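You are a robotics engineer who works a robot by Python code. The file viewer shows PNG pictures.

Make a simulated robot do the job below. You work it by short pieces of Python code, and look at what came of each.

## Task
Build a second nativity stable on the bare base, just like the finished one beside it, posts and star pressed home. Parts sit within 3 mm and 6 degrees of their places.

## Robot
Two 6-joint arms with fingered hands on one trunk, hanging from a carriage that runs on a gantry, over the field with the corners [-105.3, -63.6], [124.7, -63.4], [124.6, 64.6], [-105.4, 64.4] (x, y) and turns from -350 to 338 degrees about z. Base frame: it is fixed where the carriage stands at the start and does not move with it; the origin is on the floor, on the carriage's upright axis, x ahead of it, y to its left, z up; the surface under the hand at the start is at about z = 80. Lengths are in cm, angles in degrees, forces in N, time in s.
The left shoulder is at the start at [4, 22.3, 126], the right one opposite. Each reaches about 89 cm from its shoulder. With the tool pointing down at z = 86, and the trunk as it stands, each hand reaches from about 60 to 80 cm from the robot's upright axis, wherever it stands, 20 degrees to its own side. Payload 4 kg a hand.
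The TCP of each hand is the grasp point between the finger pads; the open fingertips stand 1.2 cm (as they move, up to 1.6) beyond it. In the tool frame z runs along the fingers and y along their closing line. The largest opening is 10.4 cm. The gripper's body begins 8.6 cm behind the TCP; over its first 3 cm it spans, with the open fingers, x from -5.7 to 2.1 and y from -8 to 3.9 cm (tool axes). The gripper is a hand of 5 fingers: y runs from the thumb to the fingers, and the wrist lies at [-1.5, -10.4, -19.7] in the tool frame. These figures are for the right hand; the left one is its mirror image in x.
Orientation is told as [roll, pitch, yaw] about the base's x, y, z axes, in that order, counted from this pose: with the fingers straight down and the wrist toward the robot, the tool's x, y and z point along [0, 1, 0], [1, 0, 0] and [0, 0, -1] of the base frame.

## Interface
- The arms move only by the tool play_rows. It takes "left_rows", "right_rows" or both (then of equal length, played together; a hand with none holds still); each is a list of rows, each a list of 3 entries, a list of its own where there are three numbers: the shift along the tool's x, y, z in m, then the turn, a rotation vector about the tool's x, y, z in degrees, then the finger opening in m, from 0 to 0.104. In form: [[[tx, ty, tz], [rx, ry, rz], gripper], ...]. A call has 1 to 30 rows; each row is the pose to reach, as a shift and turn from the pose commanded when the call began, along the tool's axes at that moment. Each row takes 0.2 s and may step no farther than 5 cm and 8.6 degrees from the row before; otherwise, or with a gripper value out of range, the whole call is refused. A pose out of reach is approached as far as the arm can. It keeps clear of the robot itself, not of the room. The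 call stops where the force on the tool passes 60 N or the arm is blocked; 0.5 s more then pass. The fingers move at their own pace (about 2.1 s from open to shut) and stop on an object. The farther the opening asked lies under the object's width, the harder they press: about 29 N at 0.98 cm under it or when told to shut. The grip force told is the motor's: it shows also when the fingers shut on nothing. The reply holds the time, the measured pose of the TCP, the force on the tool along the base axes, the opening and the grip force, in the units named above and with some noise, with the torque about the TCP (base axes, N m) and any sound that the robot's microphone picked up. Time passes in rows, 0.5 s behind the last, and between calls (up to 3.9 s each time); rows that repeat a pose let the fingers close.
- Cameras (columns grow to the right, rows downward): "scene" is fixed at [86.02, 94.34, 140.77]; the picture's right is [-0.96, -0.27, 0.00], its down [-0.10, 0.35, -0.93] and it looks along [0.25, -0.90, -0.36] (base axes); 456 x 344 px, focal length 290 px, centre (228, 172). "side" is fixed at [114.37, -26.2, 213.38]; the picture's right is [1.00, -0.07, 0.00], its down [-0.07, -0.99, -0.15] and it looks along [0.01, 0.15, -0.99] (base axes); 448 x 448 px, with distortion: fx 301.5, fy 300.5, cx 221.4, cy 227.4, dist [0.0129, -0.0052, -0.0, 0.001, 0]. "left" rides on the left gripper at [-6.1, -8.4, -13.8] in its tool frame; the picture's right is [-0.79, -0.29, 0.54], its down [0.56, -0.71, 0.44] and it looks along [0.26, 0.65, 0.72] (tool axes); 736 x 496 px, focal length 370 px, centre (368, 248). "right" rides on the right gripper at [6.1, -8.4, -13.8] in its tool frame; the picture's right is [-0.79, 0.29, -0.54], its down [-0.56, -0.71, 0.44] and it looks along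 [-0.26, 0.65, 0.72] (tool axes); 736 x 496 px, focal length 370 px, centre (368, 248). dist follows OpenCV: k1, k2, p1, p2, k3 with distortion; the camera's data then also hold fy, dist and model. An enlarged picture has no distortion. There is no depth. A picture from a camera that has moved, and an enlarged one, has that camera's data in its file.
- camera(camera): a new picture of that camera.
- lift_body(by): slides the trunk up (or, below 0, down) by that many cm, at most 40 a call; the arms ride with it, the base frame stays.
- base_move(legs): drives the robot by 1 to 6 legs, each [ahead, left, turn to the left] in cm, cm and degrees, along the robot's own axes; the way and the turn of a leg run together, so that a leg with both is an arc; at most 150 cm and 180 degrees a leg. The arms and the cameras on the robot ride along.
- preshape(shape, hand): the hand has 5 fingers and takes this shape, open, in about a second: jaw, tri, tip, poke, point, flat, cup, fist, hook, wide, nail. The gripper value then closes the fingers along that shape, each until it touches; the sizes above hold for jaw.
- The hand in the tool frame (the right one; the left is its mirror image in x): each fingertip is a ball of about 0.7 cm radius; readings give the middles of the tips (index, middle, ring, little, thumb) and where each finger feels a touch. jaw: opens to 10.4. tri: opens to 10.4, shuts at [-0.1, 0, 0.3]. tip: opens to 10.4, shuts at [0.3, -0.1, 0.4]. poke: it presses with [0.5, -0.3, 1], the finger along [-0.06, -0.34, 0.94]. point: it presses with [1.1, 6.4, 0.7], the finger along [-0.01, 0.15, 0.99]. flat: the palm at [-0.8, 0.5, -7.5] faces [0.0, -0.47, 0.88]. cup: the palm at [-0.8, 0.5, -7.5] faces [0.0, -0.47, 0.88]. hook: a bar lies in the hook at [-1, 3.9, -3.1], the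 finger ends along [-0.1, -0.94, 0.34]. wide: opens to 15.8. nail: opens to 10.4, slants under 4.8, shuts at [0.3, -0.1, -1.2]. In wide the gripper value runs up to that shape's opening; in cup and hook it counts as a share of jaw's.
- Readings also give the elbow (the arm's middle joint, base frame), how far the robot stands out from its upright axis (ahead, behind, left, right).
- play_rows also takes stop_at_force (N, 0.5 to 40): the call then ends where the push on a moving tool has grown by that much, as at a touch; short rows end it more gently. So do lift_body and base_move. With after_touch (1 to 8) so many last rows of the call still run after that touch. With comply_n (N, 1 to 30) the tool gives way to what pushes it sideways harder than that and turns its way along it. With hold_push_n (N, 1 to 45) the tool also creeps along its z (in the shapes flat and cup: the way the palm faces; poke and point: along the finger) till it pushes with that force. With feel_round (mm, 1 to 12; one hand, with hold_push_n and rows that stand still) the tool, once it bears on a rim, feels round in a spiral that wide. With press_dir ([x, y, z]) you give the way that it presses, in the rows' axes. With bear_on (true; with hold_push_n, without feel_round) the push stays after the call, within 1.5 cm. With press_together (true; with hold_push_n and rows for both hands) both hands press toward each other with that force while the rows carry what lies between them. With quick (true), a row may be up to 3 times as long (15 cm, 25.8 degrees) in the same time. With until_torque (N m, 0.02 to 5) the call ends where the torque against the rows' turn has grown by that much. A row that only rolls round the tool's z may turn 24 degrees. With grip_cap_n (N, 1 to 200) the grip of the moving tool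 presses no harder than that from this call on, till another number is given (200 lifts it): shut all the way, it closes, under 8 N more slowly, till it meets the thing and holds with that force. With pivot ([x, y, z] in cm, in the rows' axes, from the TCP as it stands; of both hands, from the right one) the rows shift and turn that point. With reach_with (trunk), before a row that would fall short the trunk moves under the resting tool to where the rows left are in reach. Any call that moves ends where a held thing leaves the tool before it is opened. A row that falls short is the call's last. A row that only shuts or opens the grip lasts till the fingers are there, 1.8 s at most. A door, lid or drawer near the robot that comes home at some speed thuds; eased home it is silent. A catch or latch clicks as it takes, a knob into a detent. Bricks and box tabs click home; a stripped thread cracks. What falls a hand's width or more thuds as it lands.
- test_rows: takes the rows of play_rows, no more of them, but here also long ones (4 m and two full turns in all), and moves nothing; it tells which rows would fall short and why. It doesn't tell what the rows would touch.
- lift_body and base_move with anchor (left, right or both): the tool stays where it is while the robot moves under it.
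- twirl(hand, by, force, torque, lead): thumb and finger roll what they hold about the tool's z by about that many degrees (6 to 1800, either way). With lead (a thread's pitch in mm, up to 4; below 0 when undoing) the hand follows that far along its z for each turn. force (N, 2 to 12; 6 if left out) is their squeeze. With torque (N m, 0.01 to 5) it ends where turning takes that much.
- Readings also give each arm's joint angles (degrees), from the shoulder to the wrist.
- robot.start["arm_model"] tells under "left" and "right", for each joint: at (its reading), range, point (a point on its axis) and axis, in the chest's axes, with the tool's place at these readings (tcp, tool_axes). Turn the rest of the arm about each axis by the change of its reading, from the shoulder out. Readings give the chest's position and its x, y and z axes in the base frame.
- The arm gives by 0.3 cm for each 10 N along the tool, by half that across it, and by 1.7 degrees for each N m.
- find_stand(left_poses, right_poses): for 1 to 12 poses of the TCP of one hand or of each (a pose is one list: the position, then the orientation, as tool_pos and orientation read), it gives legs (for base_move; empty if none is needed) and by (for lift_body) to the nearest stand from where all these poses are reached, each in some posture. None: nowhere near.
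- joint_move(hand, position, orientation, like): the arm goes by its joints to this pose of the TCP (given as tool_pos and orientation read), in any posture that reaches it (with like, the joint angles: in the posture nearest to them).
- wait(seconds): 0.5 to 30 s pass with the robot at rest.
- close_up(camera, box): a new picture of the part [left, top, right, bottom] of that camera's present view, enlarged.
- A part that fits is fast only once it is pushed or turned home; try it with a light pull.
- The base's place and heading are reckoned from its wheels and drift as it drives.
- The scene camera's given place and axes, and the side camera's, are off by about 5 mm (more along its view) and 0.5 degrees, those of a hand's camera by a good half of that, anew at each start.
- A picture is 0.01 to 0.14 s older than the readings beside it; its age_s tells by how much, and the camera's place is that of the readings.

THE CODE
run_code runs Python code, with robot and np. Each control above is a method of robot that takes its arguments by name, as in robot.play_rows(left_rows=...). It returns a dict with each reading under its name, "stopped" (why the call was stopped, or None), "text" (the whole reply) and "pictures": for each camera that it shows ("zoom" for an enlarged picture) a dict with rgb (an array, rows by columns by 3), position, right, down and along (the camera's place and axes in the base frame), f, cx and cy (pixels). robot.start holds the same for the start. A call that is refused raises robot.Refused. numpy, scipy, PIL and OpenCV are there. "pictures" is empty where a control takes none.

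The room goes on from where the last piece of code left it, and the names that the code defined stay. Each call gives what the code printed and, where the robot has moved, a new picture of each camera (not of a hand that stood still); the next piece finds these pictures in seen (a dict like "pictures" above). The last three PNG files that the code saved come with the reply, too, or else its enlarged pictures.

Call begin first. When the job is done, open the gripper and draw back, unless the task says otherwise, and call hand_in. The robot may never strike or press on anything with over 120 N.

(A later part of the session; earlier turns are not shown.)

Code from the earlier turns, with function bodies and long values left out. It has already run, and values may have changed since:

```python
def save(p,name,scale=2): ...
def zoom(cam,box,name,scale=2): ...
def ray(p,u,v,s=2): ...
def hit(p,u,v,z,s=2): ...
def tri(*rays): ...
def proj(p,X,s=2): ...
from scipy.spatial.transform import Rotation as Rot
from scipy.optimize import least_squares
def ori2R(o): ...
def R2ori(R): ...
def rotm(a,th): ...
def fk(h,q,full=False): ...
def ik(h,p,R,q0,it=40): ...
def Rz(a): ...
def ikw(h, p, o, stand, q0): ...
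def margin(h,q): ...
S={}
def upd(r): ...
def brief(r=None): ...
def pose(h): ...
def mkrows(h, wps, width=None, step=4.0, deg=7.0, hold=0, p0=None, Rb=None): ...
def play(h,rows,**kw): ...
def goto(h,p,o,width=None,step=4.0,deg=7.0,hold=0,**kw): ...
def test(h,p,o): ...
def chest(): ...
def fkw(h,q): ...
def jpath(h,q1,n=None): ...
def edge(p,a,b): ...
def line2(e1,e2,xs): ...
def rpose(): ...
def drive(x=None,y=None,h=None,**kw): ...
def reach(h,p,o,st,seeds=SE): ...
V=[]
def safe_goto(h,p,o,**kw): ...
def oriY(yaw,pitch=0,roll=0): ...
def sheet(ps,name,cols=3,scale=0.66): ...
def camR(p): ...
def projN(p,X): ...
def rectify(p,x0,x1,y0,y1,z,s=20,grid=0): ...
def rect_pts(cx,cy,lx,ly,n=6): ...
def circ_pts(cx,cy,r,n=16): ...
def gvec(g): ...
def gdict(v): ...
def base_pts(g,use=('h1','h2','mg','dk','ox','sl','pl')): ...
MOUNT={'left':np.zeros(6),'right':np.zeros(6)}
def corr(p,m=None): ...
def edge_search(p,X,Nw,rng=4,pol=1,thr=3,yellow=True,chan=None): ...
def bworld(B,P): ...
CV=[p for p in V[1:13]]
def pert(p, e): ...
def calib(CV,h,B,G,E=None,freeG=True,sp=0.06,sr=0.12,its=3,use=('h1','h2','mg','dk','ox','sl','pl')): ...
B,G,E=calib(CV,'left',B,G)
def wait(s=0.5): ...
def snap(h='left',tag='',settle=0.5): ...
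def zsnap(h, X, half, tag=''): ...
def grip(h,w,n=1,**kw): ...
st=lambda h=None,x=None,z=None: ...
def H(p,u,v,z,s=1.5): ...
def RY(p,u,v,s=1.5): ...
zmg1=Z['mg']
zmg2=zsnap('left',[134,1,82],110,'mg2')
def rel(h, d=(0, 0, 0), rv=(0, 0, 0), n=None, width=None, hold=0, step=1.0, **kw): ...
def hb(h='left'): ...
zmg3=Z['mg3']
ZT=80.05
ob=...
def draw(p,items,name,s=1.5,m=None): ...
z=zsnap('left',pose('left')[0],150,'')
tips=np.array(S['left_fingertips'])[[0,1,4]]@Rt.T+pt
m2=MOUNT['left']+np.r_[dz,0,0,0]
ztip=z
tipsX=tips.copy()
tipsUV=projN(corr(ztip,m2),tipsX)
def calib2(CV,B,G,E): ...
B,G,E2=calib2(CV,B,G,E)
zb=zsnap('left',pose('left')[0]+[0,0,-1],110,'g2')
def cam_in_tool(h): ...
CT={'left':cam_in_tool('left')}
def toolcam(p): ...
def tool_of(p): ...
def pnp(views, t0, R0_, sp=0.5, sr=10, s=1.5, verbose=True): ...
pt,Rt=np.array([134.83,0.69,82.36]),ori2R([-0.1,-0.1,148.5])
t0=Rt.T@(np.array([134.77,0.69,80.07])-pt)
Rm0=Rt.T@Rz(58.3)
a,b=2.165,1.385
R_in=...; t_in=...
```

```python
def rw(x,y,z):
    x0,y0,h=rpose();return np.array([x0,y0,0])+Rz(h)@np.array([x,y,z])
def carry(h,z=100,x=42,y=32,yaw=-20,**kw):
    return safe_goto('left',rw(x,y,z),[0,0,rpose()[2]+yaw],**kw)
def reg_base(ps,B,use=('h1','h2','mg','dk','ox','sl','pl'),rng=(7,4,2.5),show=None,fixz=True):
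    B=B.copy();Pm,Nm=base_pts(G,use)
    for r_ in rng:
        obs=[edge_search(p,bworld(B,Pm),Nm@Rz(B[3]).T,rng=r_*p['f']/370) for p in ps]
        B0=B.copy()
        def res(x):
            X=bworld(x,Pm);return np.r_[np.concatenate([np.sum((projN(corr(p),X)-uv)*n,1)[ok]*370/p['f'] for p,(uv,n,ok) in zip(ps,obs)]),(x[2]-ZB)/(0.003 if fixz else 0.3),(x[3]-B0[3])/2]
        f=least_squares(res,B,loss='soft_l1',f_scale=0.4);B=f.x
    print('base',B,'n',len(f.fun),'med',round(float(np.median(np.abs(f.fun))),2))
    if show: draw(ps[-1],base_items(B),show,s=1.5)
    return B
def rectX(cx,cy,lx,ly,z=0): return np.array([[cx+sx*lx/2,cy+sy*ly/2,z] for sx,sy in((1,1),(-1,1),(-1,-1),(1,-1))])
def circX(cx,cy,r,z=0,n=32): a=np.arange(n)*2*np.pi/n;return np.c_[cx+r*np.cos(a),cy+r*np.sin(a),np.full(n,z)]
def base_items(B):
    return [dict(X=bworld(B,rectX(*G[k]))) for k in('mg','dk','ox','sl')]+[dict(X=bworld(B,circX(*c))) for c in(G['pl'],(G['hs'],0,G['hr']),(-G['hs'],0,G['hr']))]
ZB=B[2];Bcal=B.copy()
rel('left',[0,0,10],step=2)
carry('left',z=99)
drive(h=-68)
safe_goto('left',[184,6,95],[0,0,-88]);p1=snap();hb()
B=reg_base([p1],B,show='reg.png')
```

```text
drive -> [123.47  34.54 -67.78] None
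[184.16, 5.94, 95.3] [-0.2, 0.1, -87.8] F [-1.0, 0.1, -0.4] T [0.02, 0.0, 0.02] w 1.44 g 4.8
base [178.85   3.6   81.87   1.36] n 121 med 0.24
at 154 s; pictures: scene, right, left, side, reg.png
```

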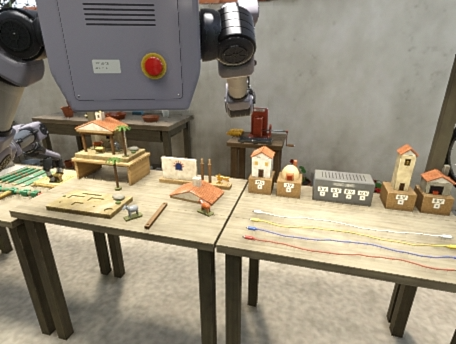

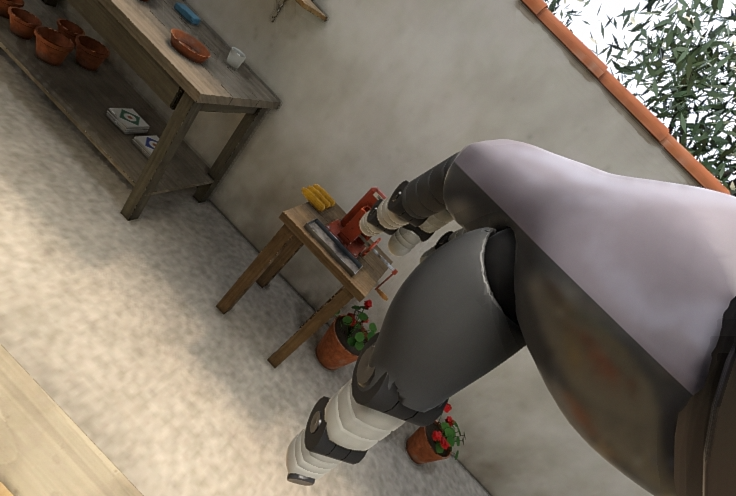

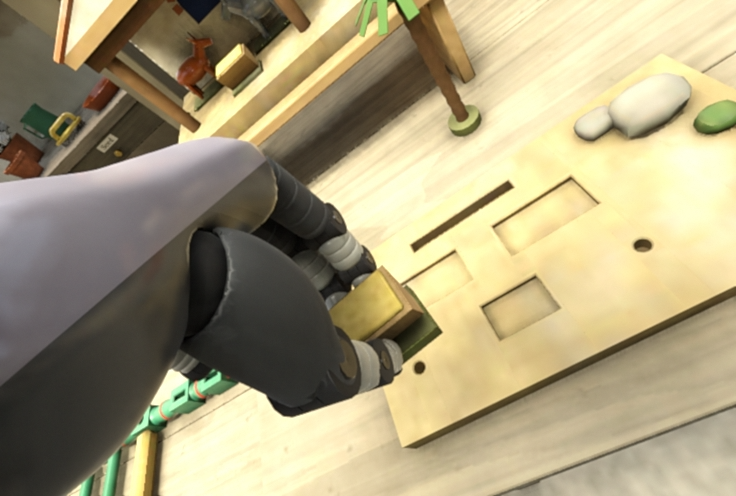

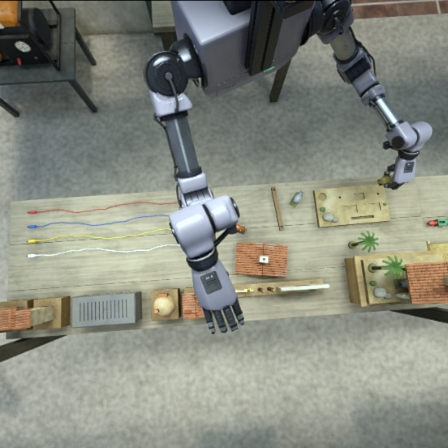

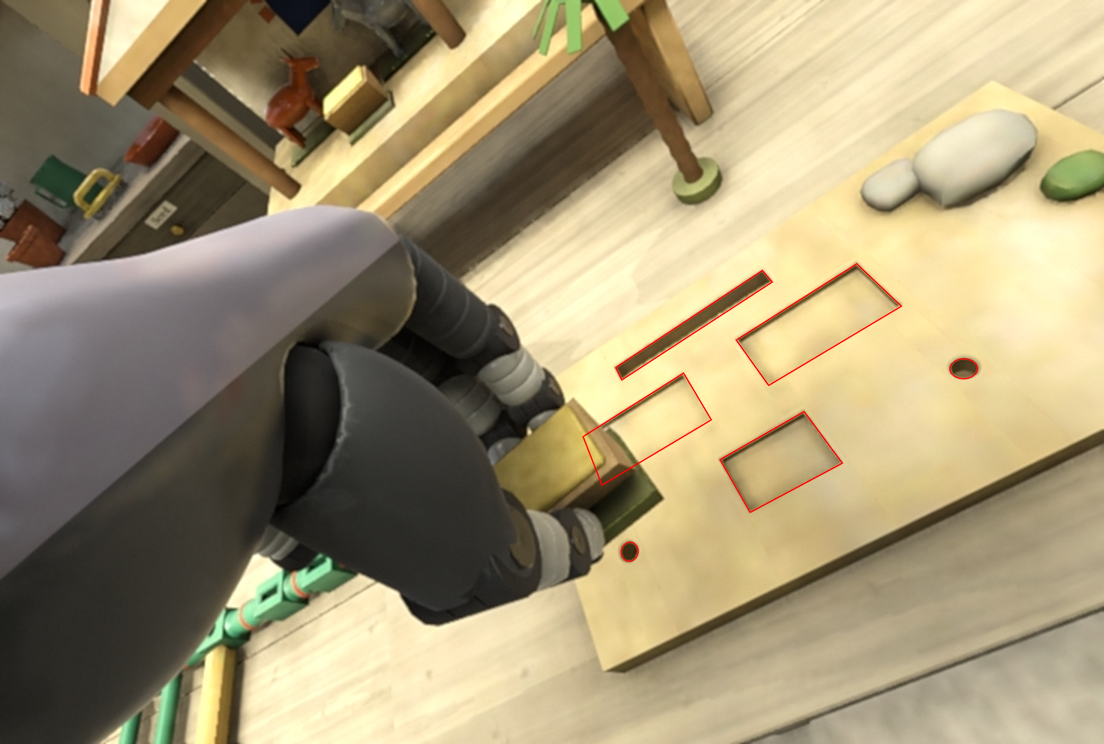

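```python
snap('right',settle=0);CT['right']=cam_in_tool('right');print(CT['right'])
def look_pose(h,campos,target,roll,pix=(368,248)):
    t,Rc=CT[h];d=np.array(target,float)-campos;d/=np.linalg.norm(d)
    r=np.cross(d,[0,0,1.]);r/=np.linalg.norm(r);dn=np.cross(d,r);Rw=np.c_[r,dn,d]@Rz(roll)
    v=np.array([(pix[0]-368)/370,(pix[1]-248)/370,1]);v/=np.linalg.norm(v);ax=np.cross(v,[0,0,1.])
    Rw=Rw@Rot.from_rotvec(ax/max(np.linalg.norm(ax),1e-9)*np.arccos(v[2])).as_matrix()
    Rt=Rw@Rc.T;return np.array(campos,float)-Rt@t,Rt
res_=[]
for cp in ([130,-10,104],[134,-14,104],[138,-18,104],[128,-4,104],[134,-8,104]):
  for roll in (0,30,60,90,120):
    p,R=look_pose('right',np.array(cp,float),[178,0,87],roll,pix=(200,220))
    q=reach('right',p,R2ori(R),st(),seeds=([20,5,0,90,0,-60,0],[20,5,0,90,60,-60,-60],[20,5,0,90,-60,-60,60]))
    if q is not None: print(cp,roll,p,R2ori(R),np.round(q))
```

```text
(array([  5.96,  -8.46, -13.79]), array([[-0.79, -0.56, -0.26],
       [ 0.29, -0.71,  0.65],
       [-0.54,  0.43,  0.72]]))
[130, -10, 104] 0 [144.03 -13.85  94.74] [ 33.58 -27.31 -25.88] [ 19.  -6.   0.  68.  66. -68. -55.]
[130, -10, 104] 30 [142.52 -10.95  92.18] [ 54.14  -6.8  -42.1 ] [ 16.  -6.   0.  66.  62. -67. -27.]
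[130, -10, 104] 60 [141.44  -7.01  91.45] [ 69.02  17.39 -50.72] [ 11.  -7.   0.  71.  58. -70.   3.]
[130, -10, 104] 90 [141.08  -3.09  92.74] [ 83.37  42.94 -53.32] [  4.  -9.   0.  80.  53. -76.  35.]
[130, -10, 104] 120 [141.53  -0.22  95.71] [108.72  67.86 -41.89] [ -1. -11.   0.  89.  51. -84.  67.]
[134, -14, 104] 0 [148.18 -16.44  94.49] [ 32.83 -26.44 -19.66] [ 36.  -7.   0.  40.  68. -67. -66.]
[134, -14, 104] 30 [146.33 -13.73  91.95] [ 53.25  -6.15 -36.12] [ 33.  -7.   0.  40.  64. -66. -38.]
[134, -14, 104] 60 [144.84  -9.93  91.23] [ 68.    17.89 -45.14] [ 25.  -8.   0.  50.  58. -70.  -4.]
[134, -14, 104] 90 [144.1   -6.05  92.51] [ 82.01  43.4  -48.37] [ 16.  -9.   0.  64.  52. -77.  30.]
[134, -14, 104] 120 [144.32  -3.14  95.46] [106.32  68.48 -38.23] [ 10. -12.   0.  76.  50. -86.  64.]
[138, -18, 104] 90 [146.95  -9.03  92.31] [ 80.78  43.78 -42.64] [ 35.  -9.   0.  34.  54. -74.  19.]
[138, -18, 104] 120 [146.87  -6.09  95.24] [104.07  69.02 -33.75] [ 23. -12.   0.  58.  50. -86.  58.]
[128, -4, 104] 0 [141.5   -9.57  94.83] [ 33.85 -27.62 -33.2 ] [  5.  -7.   0.  86.  62. -64. -48.]
[128, -4, 104] 30 [140.38  -6.5   92.26] [ 54.46  -7.03 -49.33] [  2.  -7.   0.  84.  59. -63. -21.]
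[128, -4, 104] 60 [139.81  -2.46  91.53] [ 69.39  17.21 -57.8 ] [ -2.  -9.   0.  86.  55. -66.   8.]
[128, -4, 104] 90 [139.93   1.48  92.83] [ 83.87  42.77 -60.18] [ -8. -12.   0.  92.  51. -72.  37.]
[128, -4, 104] 120 [140.72   4.26  95.8 ] [109.56  67.62 -48.3 ] [-13. -16.   0.  99.  48. -79.  68.]
[134, -8, 104] 0 [147.65 -12.25  94.36] [ 32.43 -25.96 -26.83] [ 18. -11.   0.  68.  59. -64. -53.]
[134, -8, 104] 30 [146.14  -9.33  91.83] [ 52.77  -5.8  -43.41] [ 16. -11.   0.  67.  55. -64. -25.]
[134, -8, 104] 60 [145.14  -5.37  91.11] [ 67.44  18.17 -52.66] [ 10. -12.   0.  71.  50. -67.   5.]
[134, -8, 104] 90 [144.92  -1.43  92.38] [ 81.25  43.64 -56.24] [  4. -15.   0.  79.  46. -73.  36.]
[134, -8, 104] 120 [145.53   1.43  95.32] [104.94  68.82 -46.86] [ -2. -18.   0.  88.  43. -81.  67.]
at 154 s; pictures: none, as the robot has not moved
```

```python
pR,RR=look_pose('right',np.array([130,-9,108.]),[178,0,87],0,pix=(200,220));print(pR,R2ori(RR))
goto('right',[122,-24,122],[0,-20,-55])
safe_goto('right',pR,RR);hb('right');print(S['right_joint angles'])
def place_pose(t_in,R_in,pw,Rw):
    Rt=Rw@R_in.T;return np.array(pw,float)-Rt@t_in,Rt
def meas(h='left'):
    p=snap(h);pc,Rc=tool_of(p);pr,Rr=p['tool']
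    return (pc+pr)/2,Rot.from_matrix([Rc,Rr]).mean().as_matrix(),p
def fine(h,p,R,its=2,tol=0.06):
    for i in range(its):
        pm,Rm,pic=meas(h);d=np.array(p)-pm;rv=np.degrees(Rot.from_matrix(R@Rm.T).as_rotvec())
        if np.linalg.norm(d)<tol and np.linalg.norm(rv)<0.25: break
        rel(h,d,rv)
    else: pm,Rm,pic=meas(h)
    print('fine err',np.array(p)-pm,np.degrees(Rot.from_matrix(R@Rm.T).as_rotvec()))
    return pic
tgt=bworld(B,np.array([G['mg'][0],G['mg'][1],0.6]))
pT,RT=place_pose(t_in,R_in,tgt,Rz(B[3]+180));print(pT,R2ori(RT))
goto('left',pT+[0,0,4],RT);goto('left',pT,RT,step=1);fine('left',pT,RT,its=1);hb()
zl=zsnap('left',tgt,110,'hl');snap('right',settle=0);zr=zsnap('right',tgt+[0,0,1],62,'hr')
```

```text
[143.25 -13.26  97.83] [ 30.81 -24.   -25.83]
[143.09, -12.97, 98.05] [31.1, -23.7, -25.9] F [0.0, -0.6, 1.1] T [0.01, 0.02, 0.01] w 10.37 g 0.0
[14.5, -8.4, 0.0, 81.7, 55.6, -71.7, -44.0]
[179.01   3.01  84.37] [ -1.66  -3.49 -97.12]
fine err [0.03 0.04 0.05] [0.2  0.02 0.08]
[178.98, 2.96, 84.25] [-1.6, -3.7, -97.2] F [0.0, 0.8, -0.6] T [0.03, -0.03, -0.01] w 1.44 g 5.2
at 162 s; pictures: scene, right, left, side, hl.png, hr.png
```

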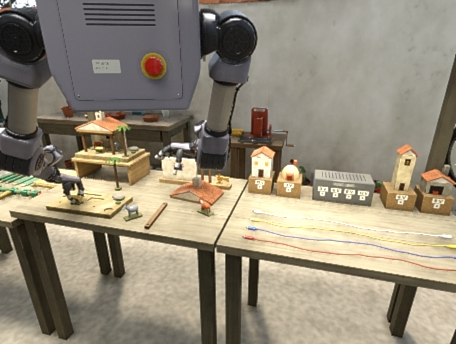

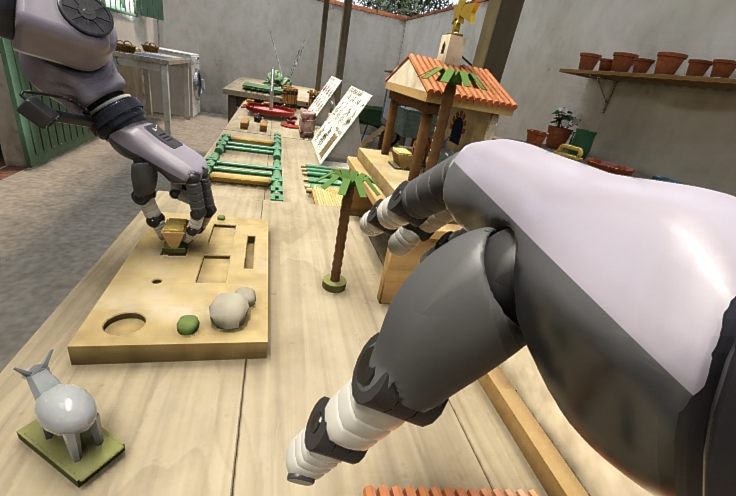

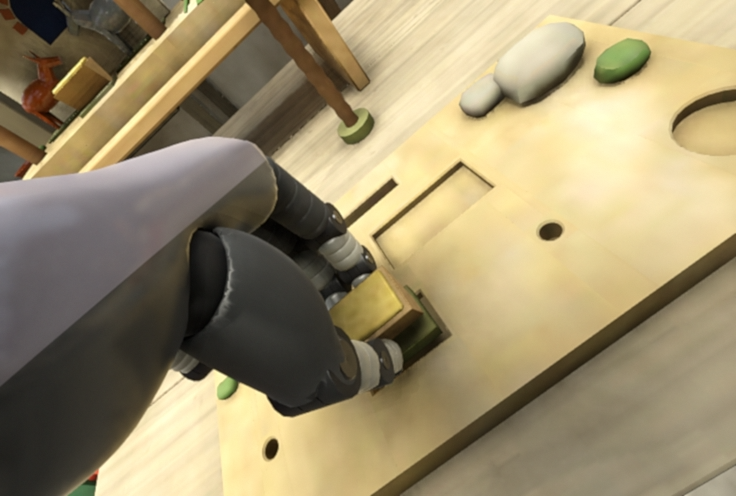

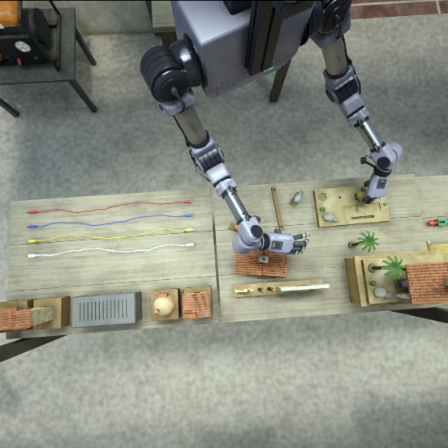

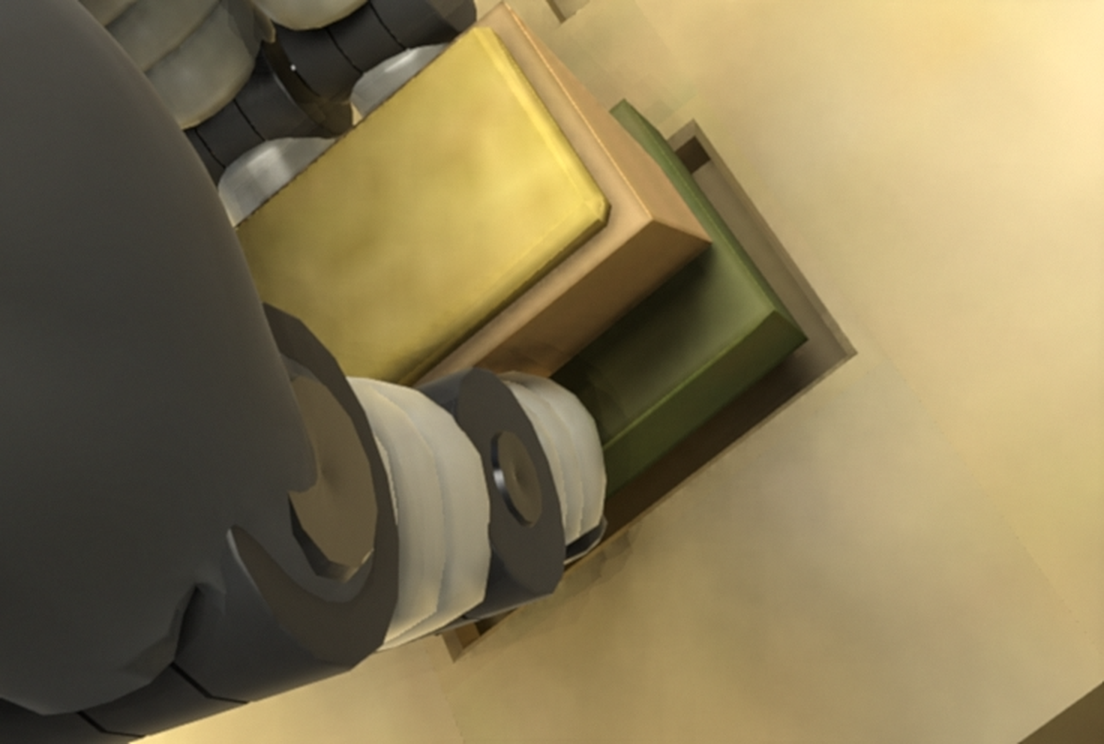

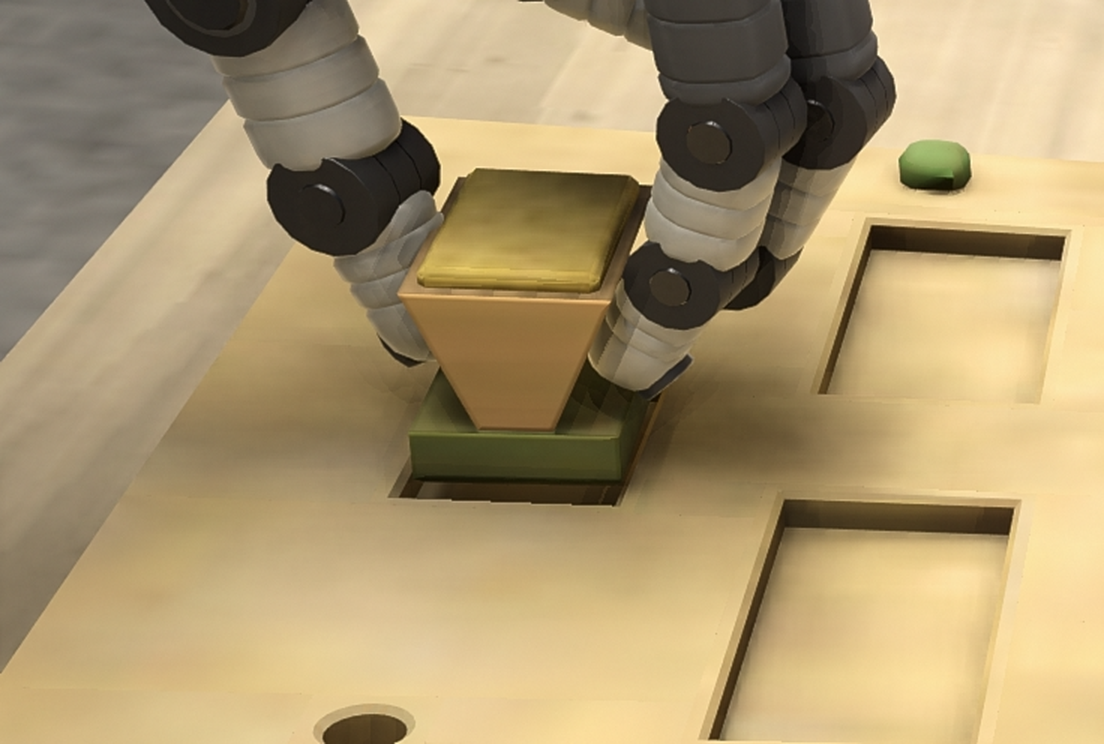

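```python
def tob(B,X): return (np.array(X)-B[:3])@Rz(B[3])
print('left',[tob(B,H(zl,*uv,ZB)) for uv in [(694,120),(858,353),(454,661)]])
print('right',[tob(B,H(zr,*uv,ZB)) for uv in [(388,497),(619,506),(777,491),(1022,499),(865,217),(1071,229),(813,393),(1041,402)]])
for k in('mg','dk','ox'): print(k,rectX(*G[k])[:,:2].tolist())
```

```text
left [array([-2.42, -2.14, -0.  ]), array([-2.42,  1.  , -0.  ]), array([ 2.36,  1.  , -0.  ])]
right [array([-1.14,  1.79, -0.  ]), array([-1.14, -1.37, -0.  ]), array([-0.45, -3.49, -0.  ]), array([-0.37, -7.09, -0.  ]), array([10.28, -3.42, -0.  ]), array([10.33, -7.  , -0.  ]), array([ 3.  , -3.54, -0.  ]), array([ 3.08, -7.08, -0.  ])]
mg [[2.305107062697758, 1.1223679761358514], [-2.3307800865430566, 1.1223679761358514], [-2.3307800865430566, -1.910616739615211], [2.305107062697758, -1.910616739615211]]
dk [[-1.6978705096088196, -4.096766822261353], [-8.742317096943045, -4.096766822261353], [-8.742317096943045, -7.505119290387659], [-1.6978705096088196, -7.505119290387659]]
ox [[8.710532225017293, -4.0849550886811965], [1.6702121618999843, -4.0849550886811965], [1.6702121618999843, -7.51720675673395], [8.710532225017293, -7.51720675673395]]
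at 162 s; pictures: none, as the robot has not moved
```

```python
def campert(p,e):
    q=corr(p);return corr(q,e)
def joint_fit(zl,zr,objL,objR,baseL,baseR,t0,Ro0,B,linesL=(),linesR=(),sp=0.4,sr=5,er0=None,grow=0.0):
    # object pose in the base's frame, from points seen in the left and right pictures; both cameras are tied to base features
    def res(x):
        R=Rot.from_rotvec(np.radians(x[3:6])).as_matrix()@Ro0;t=t0+x[:3];o=[]
        for z,e,ob_,ba,ln in((zl,x[6:12],objL,baseL,linesL),(zr,x[12:18],objR,baseR,linesR)):
            if z is None: continue
            q=campert(z,e);sc=z.get('s',1.5)
            for X,uv in ob_: o+=list((projN(q,bworld(B,R@np.array(X)+t))*sc-uv)/2)
            for X,uv in ba: o+=list((projN(q,bworld(B,np.array(X,float)))*sc-uv)/2)
            for X1,X2,uv in ln:
                a=projN(q,bworld(B,R@np.array(X1)+t))*sc;b=projN(q,bworld(B,R@np.array(X2)+t))*sc;d=(b-a)/np.linalg.norm(b-a)
                o.append((d[0]*(uv[1]-a[1])-d[1]*(uv[0]-a[0]))/2)
        return np.r_[o,x[:3]/sp,x[3:6]/sr,x[6:9]/0.15,x[9:12]/0.2,x[12:15]/0.5,x[15:18]/0.5]
    f=least_squares(res,np.zeros(18));x=f.x
    print('res',np.round(f.fun[:-18]*2,0));print('camL',x[6:12],'camR',x[12:18])
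    R=Rot.from_rotvec(np.radians(x[3:6])).as_matrix()@Ro0
    print('obj',t0+x[:3],'rot',x[3:6],'sd',np.sqrt(np.diag(np.linalg.inv(f.jac.T@f.jac)))[:6])
    return t0+x[:3],R,x
GO=dict(mg=[0,-0.42,4.75,3.15],dk=[-5.2,-5.82,7.15,3.55],ox=[5.2,-5.82,7.15,3.55])
def cn(k,sx,sy): g=GO[k];return (g[0]+sx*g[2]/2,g[1]+sy*g[3]/2,0)
a,b=2.165,1.385
t,R,x=joint_fit(zl,zr,
 [((2.1,b,2.95),(503,2)),((2.1,-b,2.95),(652,220)),((a,b,.72),(624,99)),((a,-b,.72),(774,308)),((a,b,0),(661,129)),((a,-b,0),(807,340))],
 [((2.1,b,2.95),(611,300)),((2.1,-b,2.95),(398,294)),((a,b,.72),(621,436)),((a,-b,.72),(411,434)),((a,b,0),(621,481)),((a,-b,0),(413,478)),((-2.1,-b,2.95),(459,178))],
 [(cn('mg',-1,-1),(694,120)),(cn('mg',-1,1),(858,353)),(cn('mg',1,1),(454,661))],
 [(cn('mg',-1,1),(388,497)),(cn('mg',-1,-1),(619,506)),(cn('dk',1,1),(777,491)),(cn('dk',1,-1),(1022,499)),(cn('ox',1,1),(865,217)),(cn('ox',1,-1),(1071,229)),(cn('ox',-1,1),(813,393)),(cn('ox',-1,-1),(1041,402))],
 np.array([0,-0.42,0.6]),Rz(180),B,linesL=[((a,-b,0),(-a,-b,0),(607,498))])
```

```text
res [ 2.  1.  0. -0.  2.  2. -0.  1. -2.  1. -1. -4. -0. -2.  1.  1. -0.  2. -1. -1. -0.  0. -1. -3.  1. -0. -1.  0. -1.  2. -1.  0.  2. -1.  1.  3.  1.
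  1. -2.  2. -0.  0. -1.  2. -0. -5.  1. -0.  3.]
camL [ 0.07  0.12  0.06 -0.1  -0.06 -0.02] camR [ 0.11  0.33 -0.13 -0.34  0.33  0.04]
obj [ 0.09 -0.5   0.24] rot [-0.92  0.4   1.35] sd [0.02 0.02 0.02 0.27 0.3  0.25]
at 162 s; pictures: none, as the robot has not moved
```

```python
def correct(h,B,t,R,tt,Rt_,dz=None):
    # move the held thing from (t,R) to (tt,Rt_) in the base's frame
    Rb=Rz(B[3]);dR=Rb@Rt_@R.T@Rb.T;pw=bworld(B,t);tt=np.array(tt,float)
    if dz is not None: tt[2]=t[2]+dz
    p0,_=pose(h);pn=bworld(B,tt)+dR@(p0-pw)
    return rel(h,pn-p0,np.degrees(Rot.from_matrix(dR).as_rotvec()))
correct('left',B,t,R,[0,-0.42,0],Rz(180),dz=0);hb()
r=rel('left',[0,0,-1.0],n=12,stop_at_force=2.5);hb();print(S.get('left_touch'))
snap();zl=zsnap('left',tgt,110,'hl');snap('right',settle=0);zr=zsnap('right',tgt+[0,0,1],62,'hr');hb()
```

```text
[178.99, 2.96, 84.27] [-1.5, -2.5, -98.3] F [0.0, 0.1, -0.3] T [0.01, -0.01, -0.03] w 1.44 g 4.7
STOPPED: stopped in row 6 (left hand): the force on the tool changed by as much as was asked; the commanded pose now lies on the row's line, as far along as the tool got
[179.05, 3.01, 83.99] [-1.7, -2.6, -98.2] F [-2.1, 0.2, -0.1] T [-0.02, -0.04, 0.0] w 1.45 g 5.1
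[[-0.82, 0.94, 0.11], [1.11, 0.52, 0.41], None, None, [0.06, -1.31, 0.16]]
[179.08, 3.03, 84.01] [-1.7, -2.6, -98.2] F [-1.0, -0.6, 0.6] T [0.0, -0.02, 0.0] w 1.45 g 4.7
at 164 s; pictures: scene, left, side, hl.png, hr.png
```

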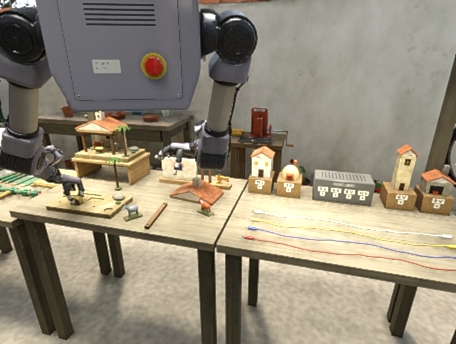

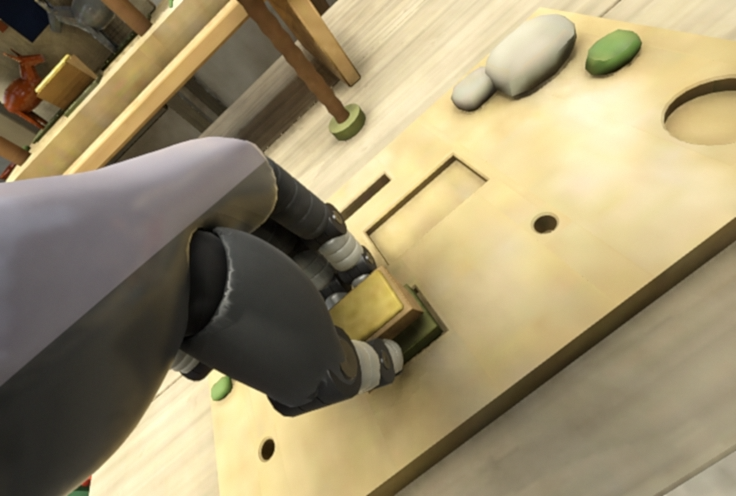

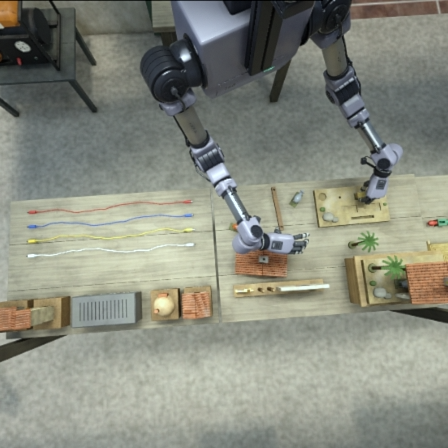

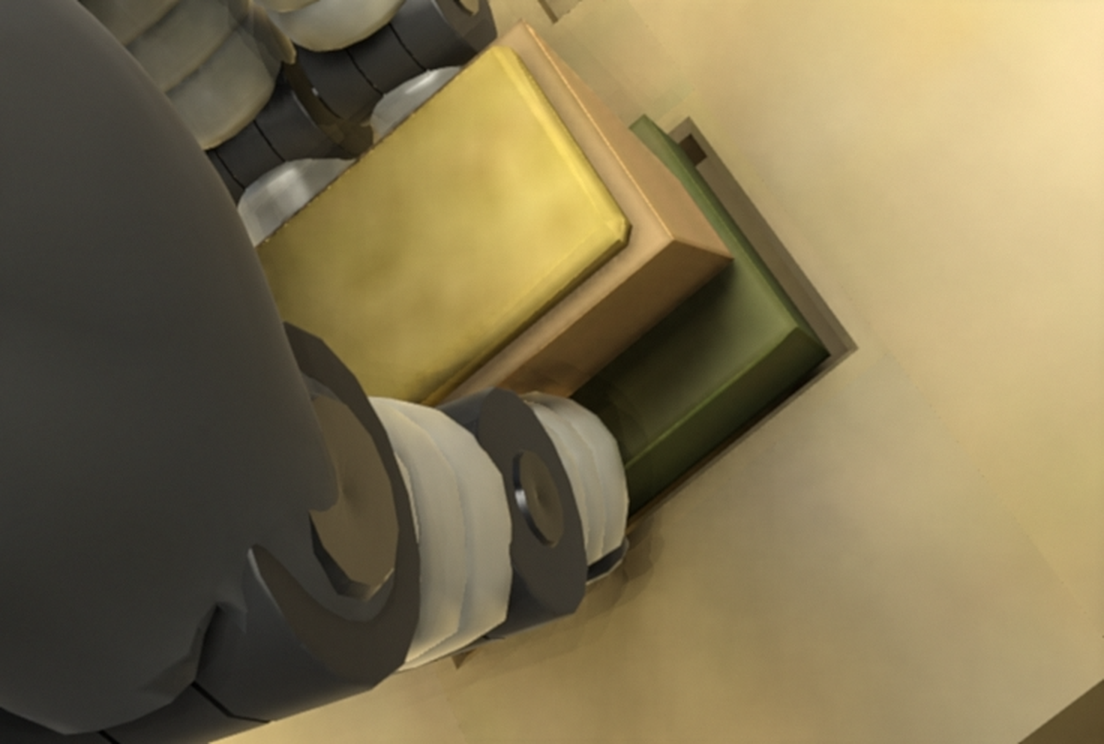

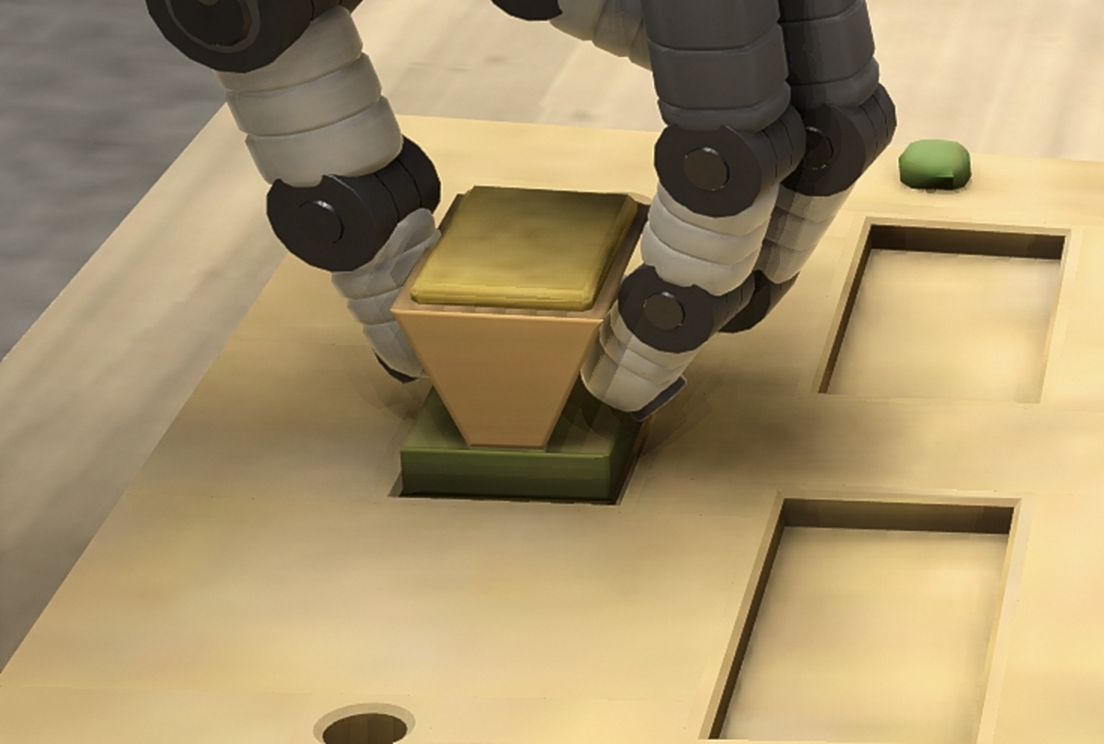

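```python
rel('left',[-0.13,0,0.03]);hb()
r=rel('left',[0,0,-0.8],n=10,stop_at_force=3);hb()
snap();zl=zsnap('left',tgt,110,'hl');snap('right',settle=0);zr=zsnap('right',tgt+[0,0,1],62,'hr');hb()
```

```text
[178.93, 3.1, 84.01] [-1.5, -2.6, -98.1] F [0.8, 0.0, 0.1] T [0.01, -0.01, -0.01] w 1.41 g 5.0
STOPPED: stopped in row 9 (left hand): the force on the tool changed by as much as was asked; the commanded pose now lies on the row's line, as far along as the tool got
[179.02, 2.99, 83.63] [-1.5, -2.6, -98.1] F [0.7, -0.6, 1.1] T [0.02, -0.01, -0.01] w 1.41 g 5.3
[179.03, 2.99, 83.64] [-1.5, -2.6, -98.1] F [-0.2, -0.5, 1.0] T [-0.02, 0.01, 0.01] w 1.41 g 5.5
at 168 s; pictures: scene, left, side, hl.png, hr.png
```

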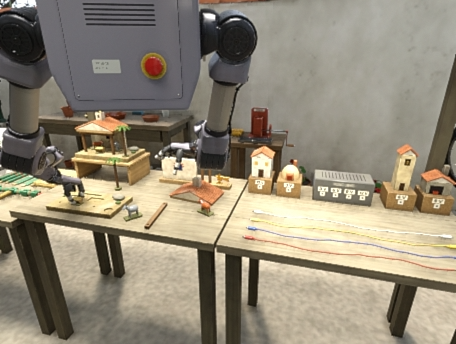

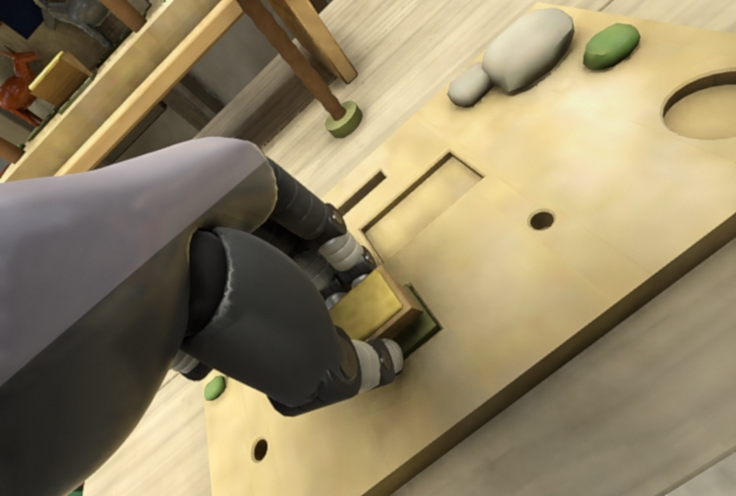

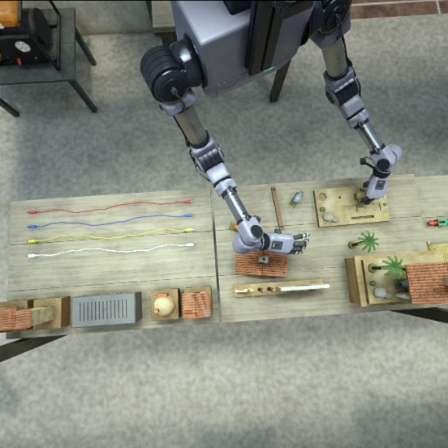

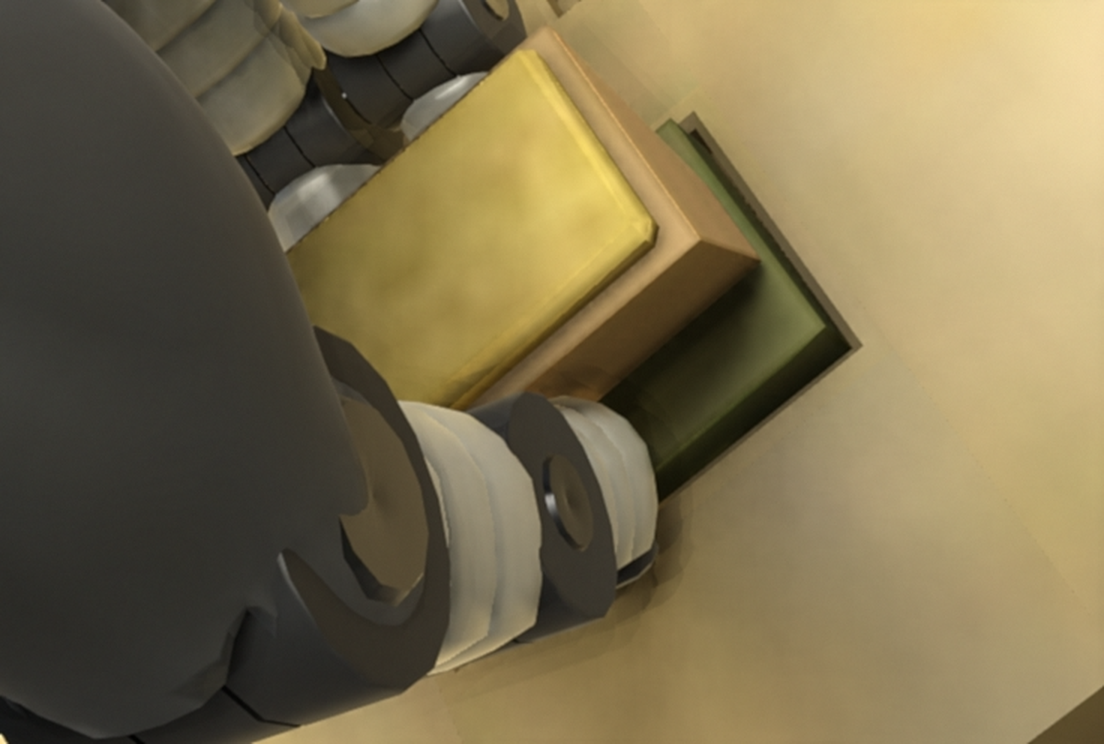

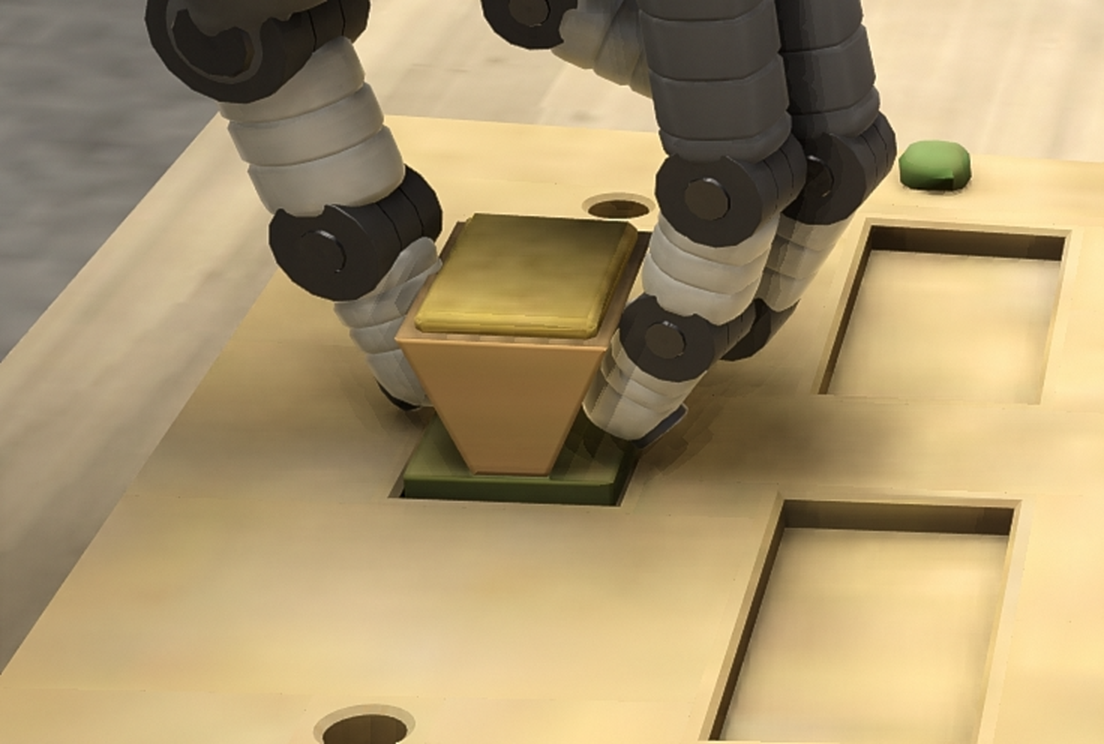

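```python
grip('left',0.05,6);hb()
rel('left',[0,0,8],step=1.5)
safe_goto('left',[184,4,93],[0,0,-88])
snap();zl=zsnap('left',tgt,110,'hl');snap('right',settle=0);zr=zsnap('right',tgt+[0,0,1],62,'hr');hb()
```

```text
[179.03, 2.99, 83.62] [-1.5, -2.6, -98.1] F [0.3, 0.6, -0.4] T [0.0, -0.02, 0.0] w 4.93 g 0.1
[183.81, 3.89, 93.01] [0.0, -0.4, -88.4] F [0.1, 0.2, 0.0] T [-0.01, 0.04, 0.02] w 4.93 g 0.0
at 173 s; pictures: scene, left, side, hl.png, hr.png
```

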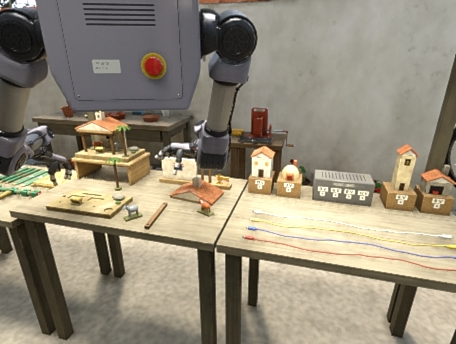

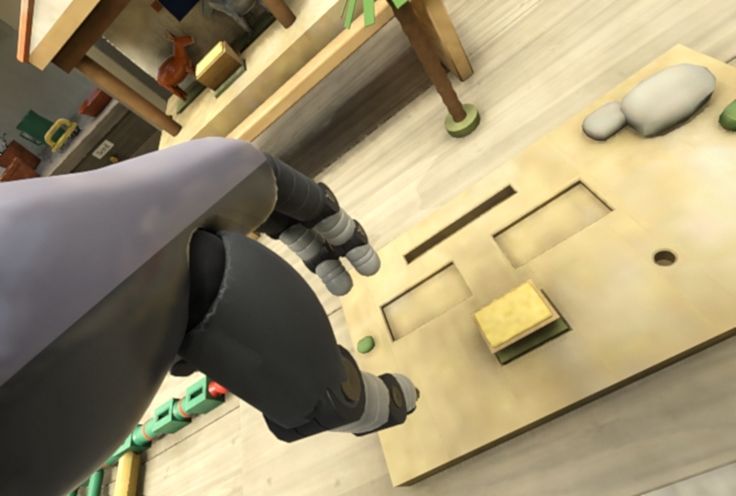

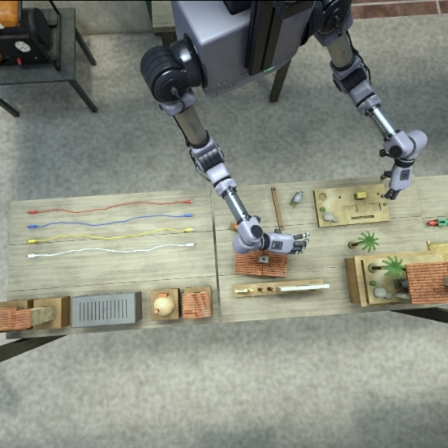

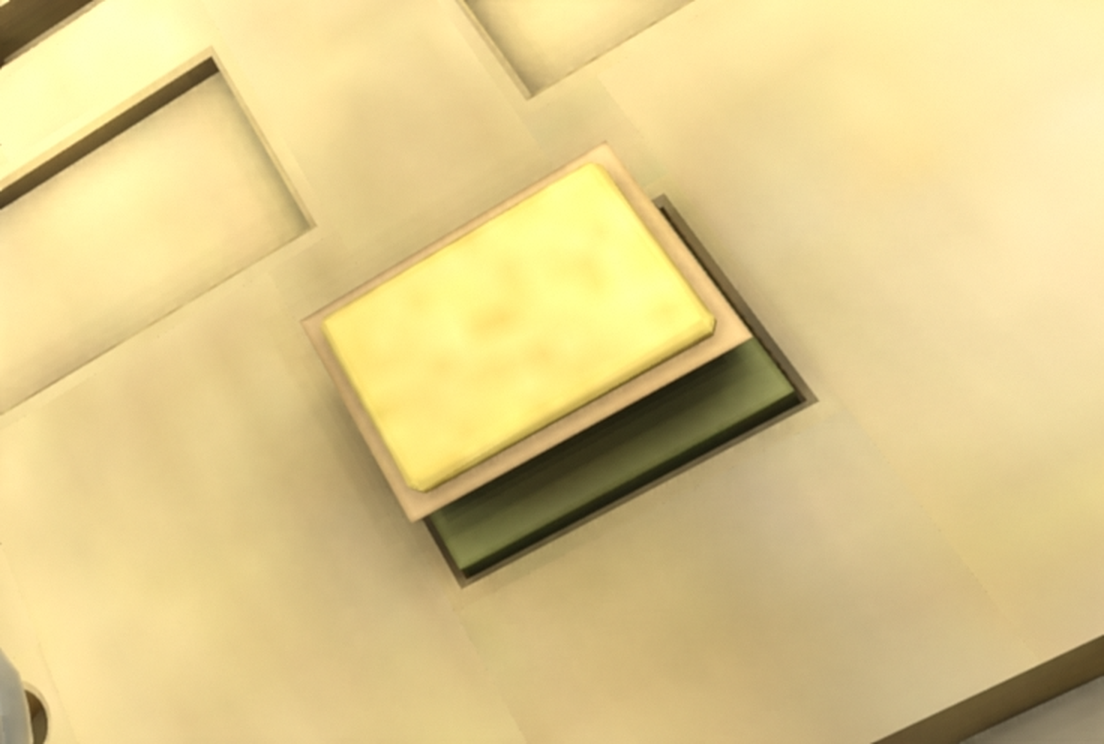

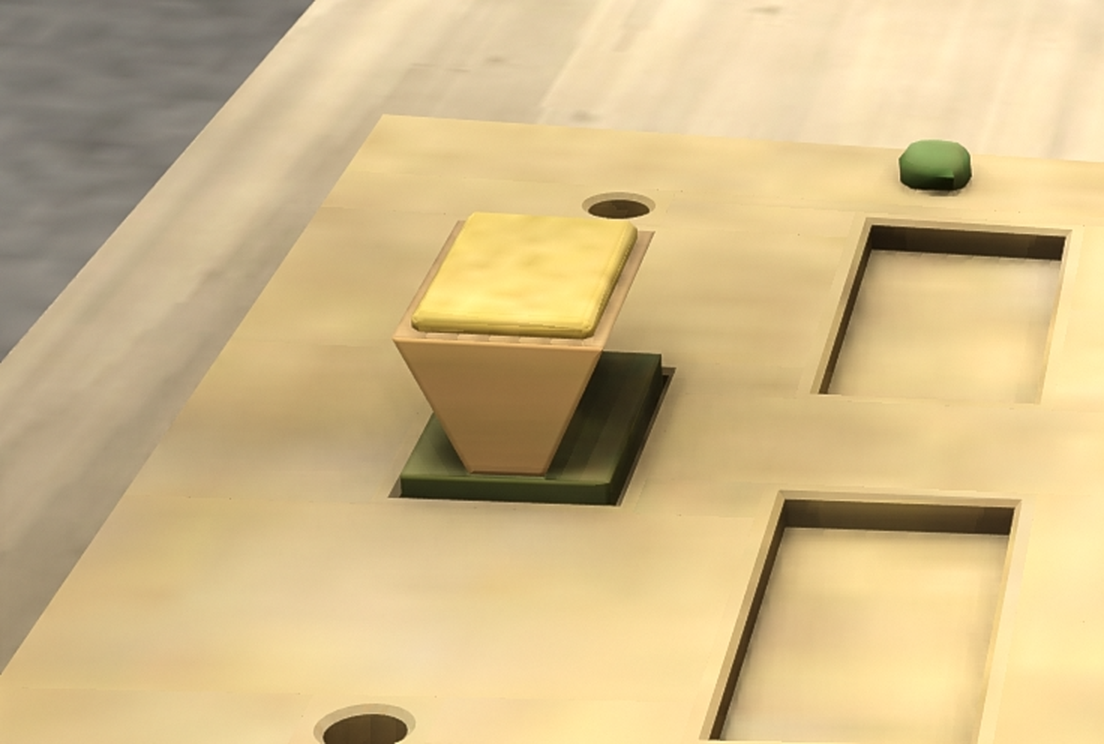

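```python
carry('left',z=100)
drive(x=109);drive(h=-86)
n0=len(V);zs=[]
for i,(p,o) in enumerate([([153,5,94],[0,0,-85]),([151,4,92],[0,0,-32])]):
    if safe_goto('left',p,o,width=0.06): snap();print(len(V)-1,S['left_tool_pos'],S['left_orientation'],S['left_joint angles']);zs.append(zsnap('left',[150,4,83],130,'d%d'%i))
```

```text
drive -> [108.89  34.36 -67.86] None
drive -> [108.87  34.36 -85.78] None
37 [153.05, 4.91, 94.14] [-0.2, -0.4, -85.0] [-34.6, 39.4, 0.0, 115.2, 17.1, -40.9, 25.6]
38 [150.94, 4.04, 91.97] [0.3, -0.2, -32.2] [-20.7, 9.4, 0.0, 107.7, -24.3, -68.0, 63.7]
at 182 s; pictures: scene, right, left, side, d0.png, d1.png
```

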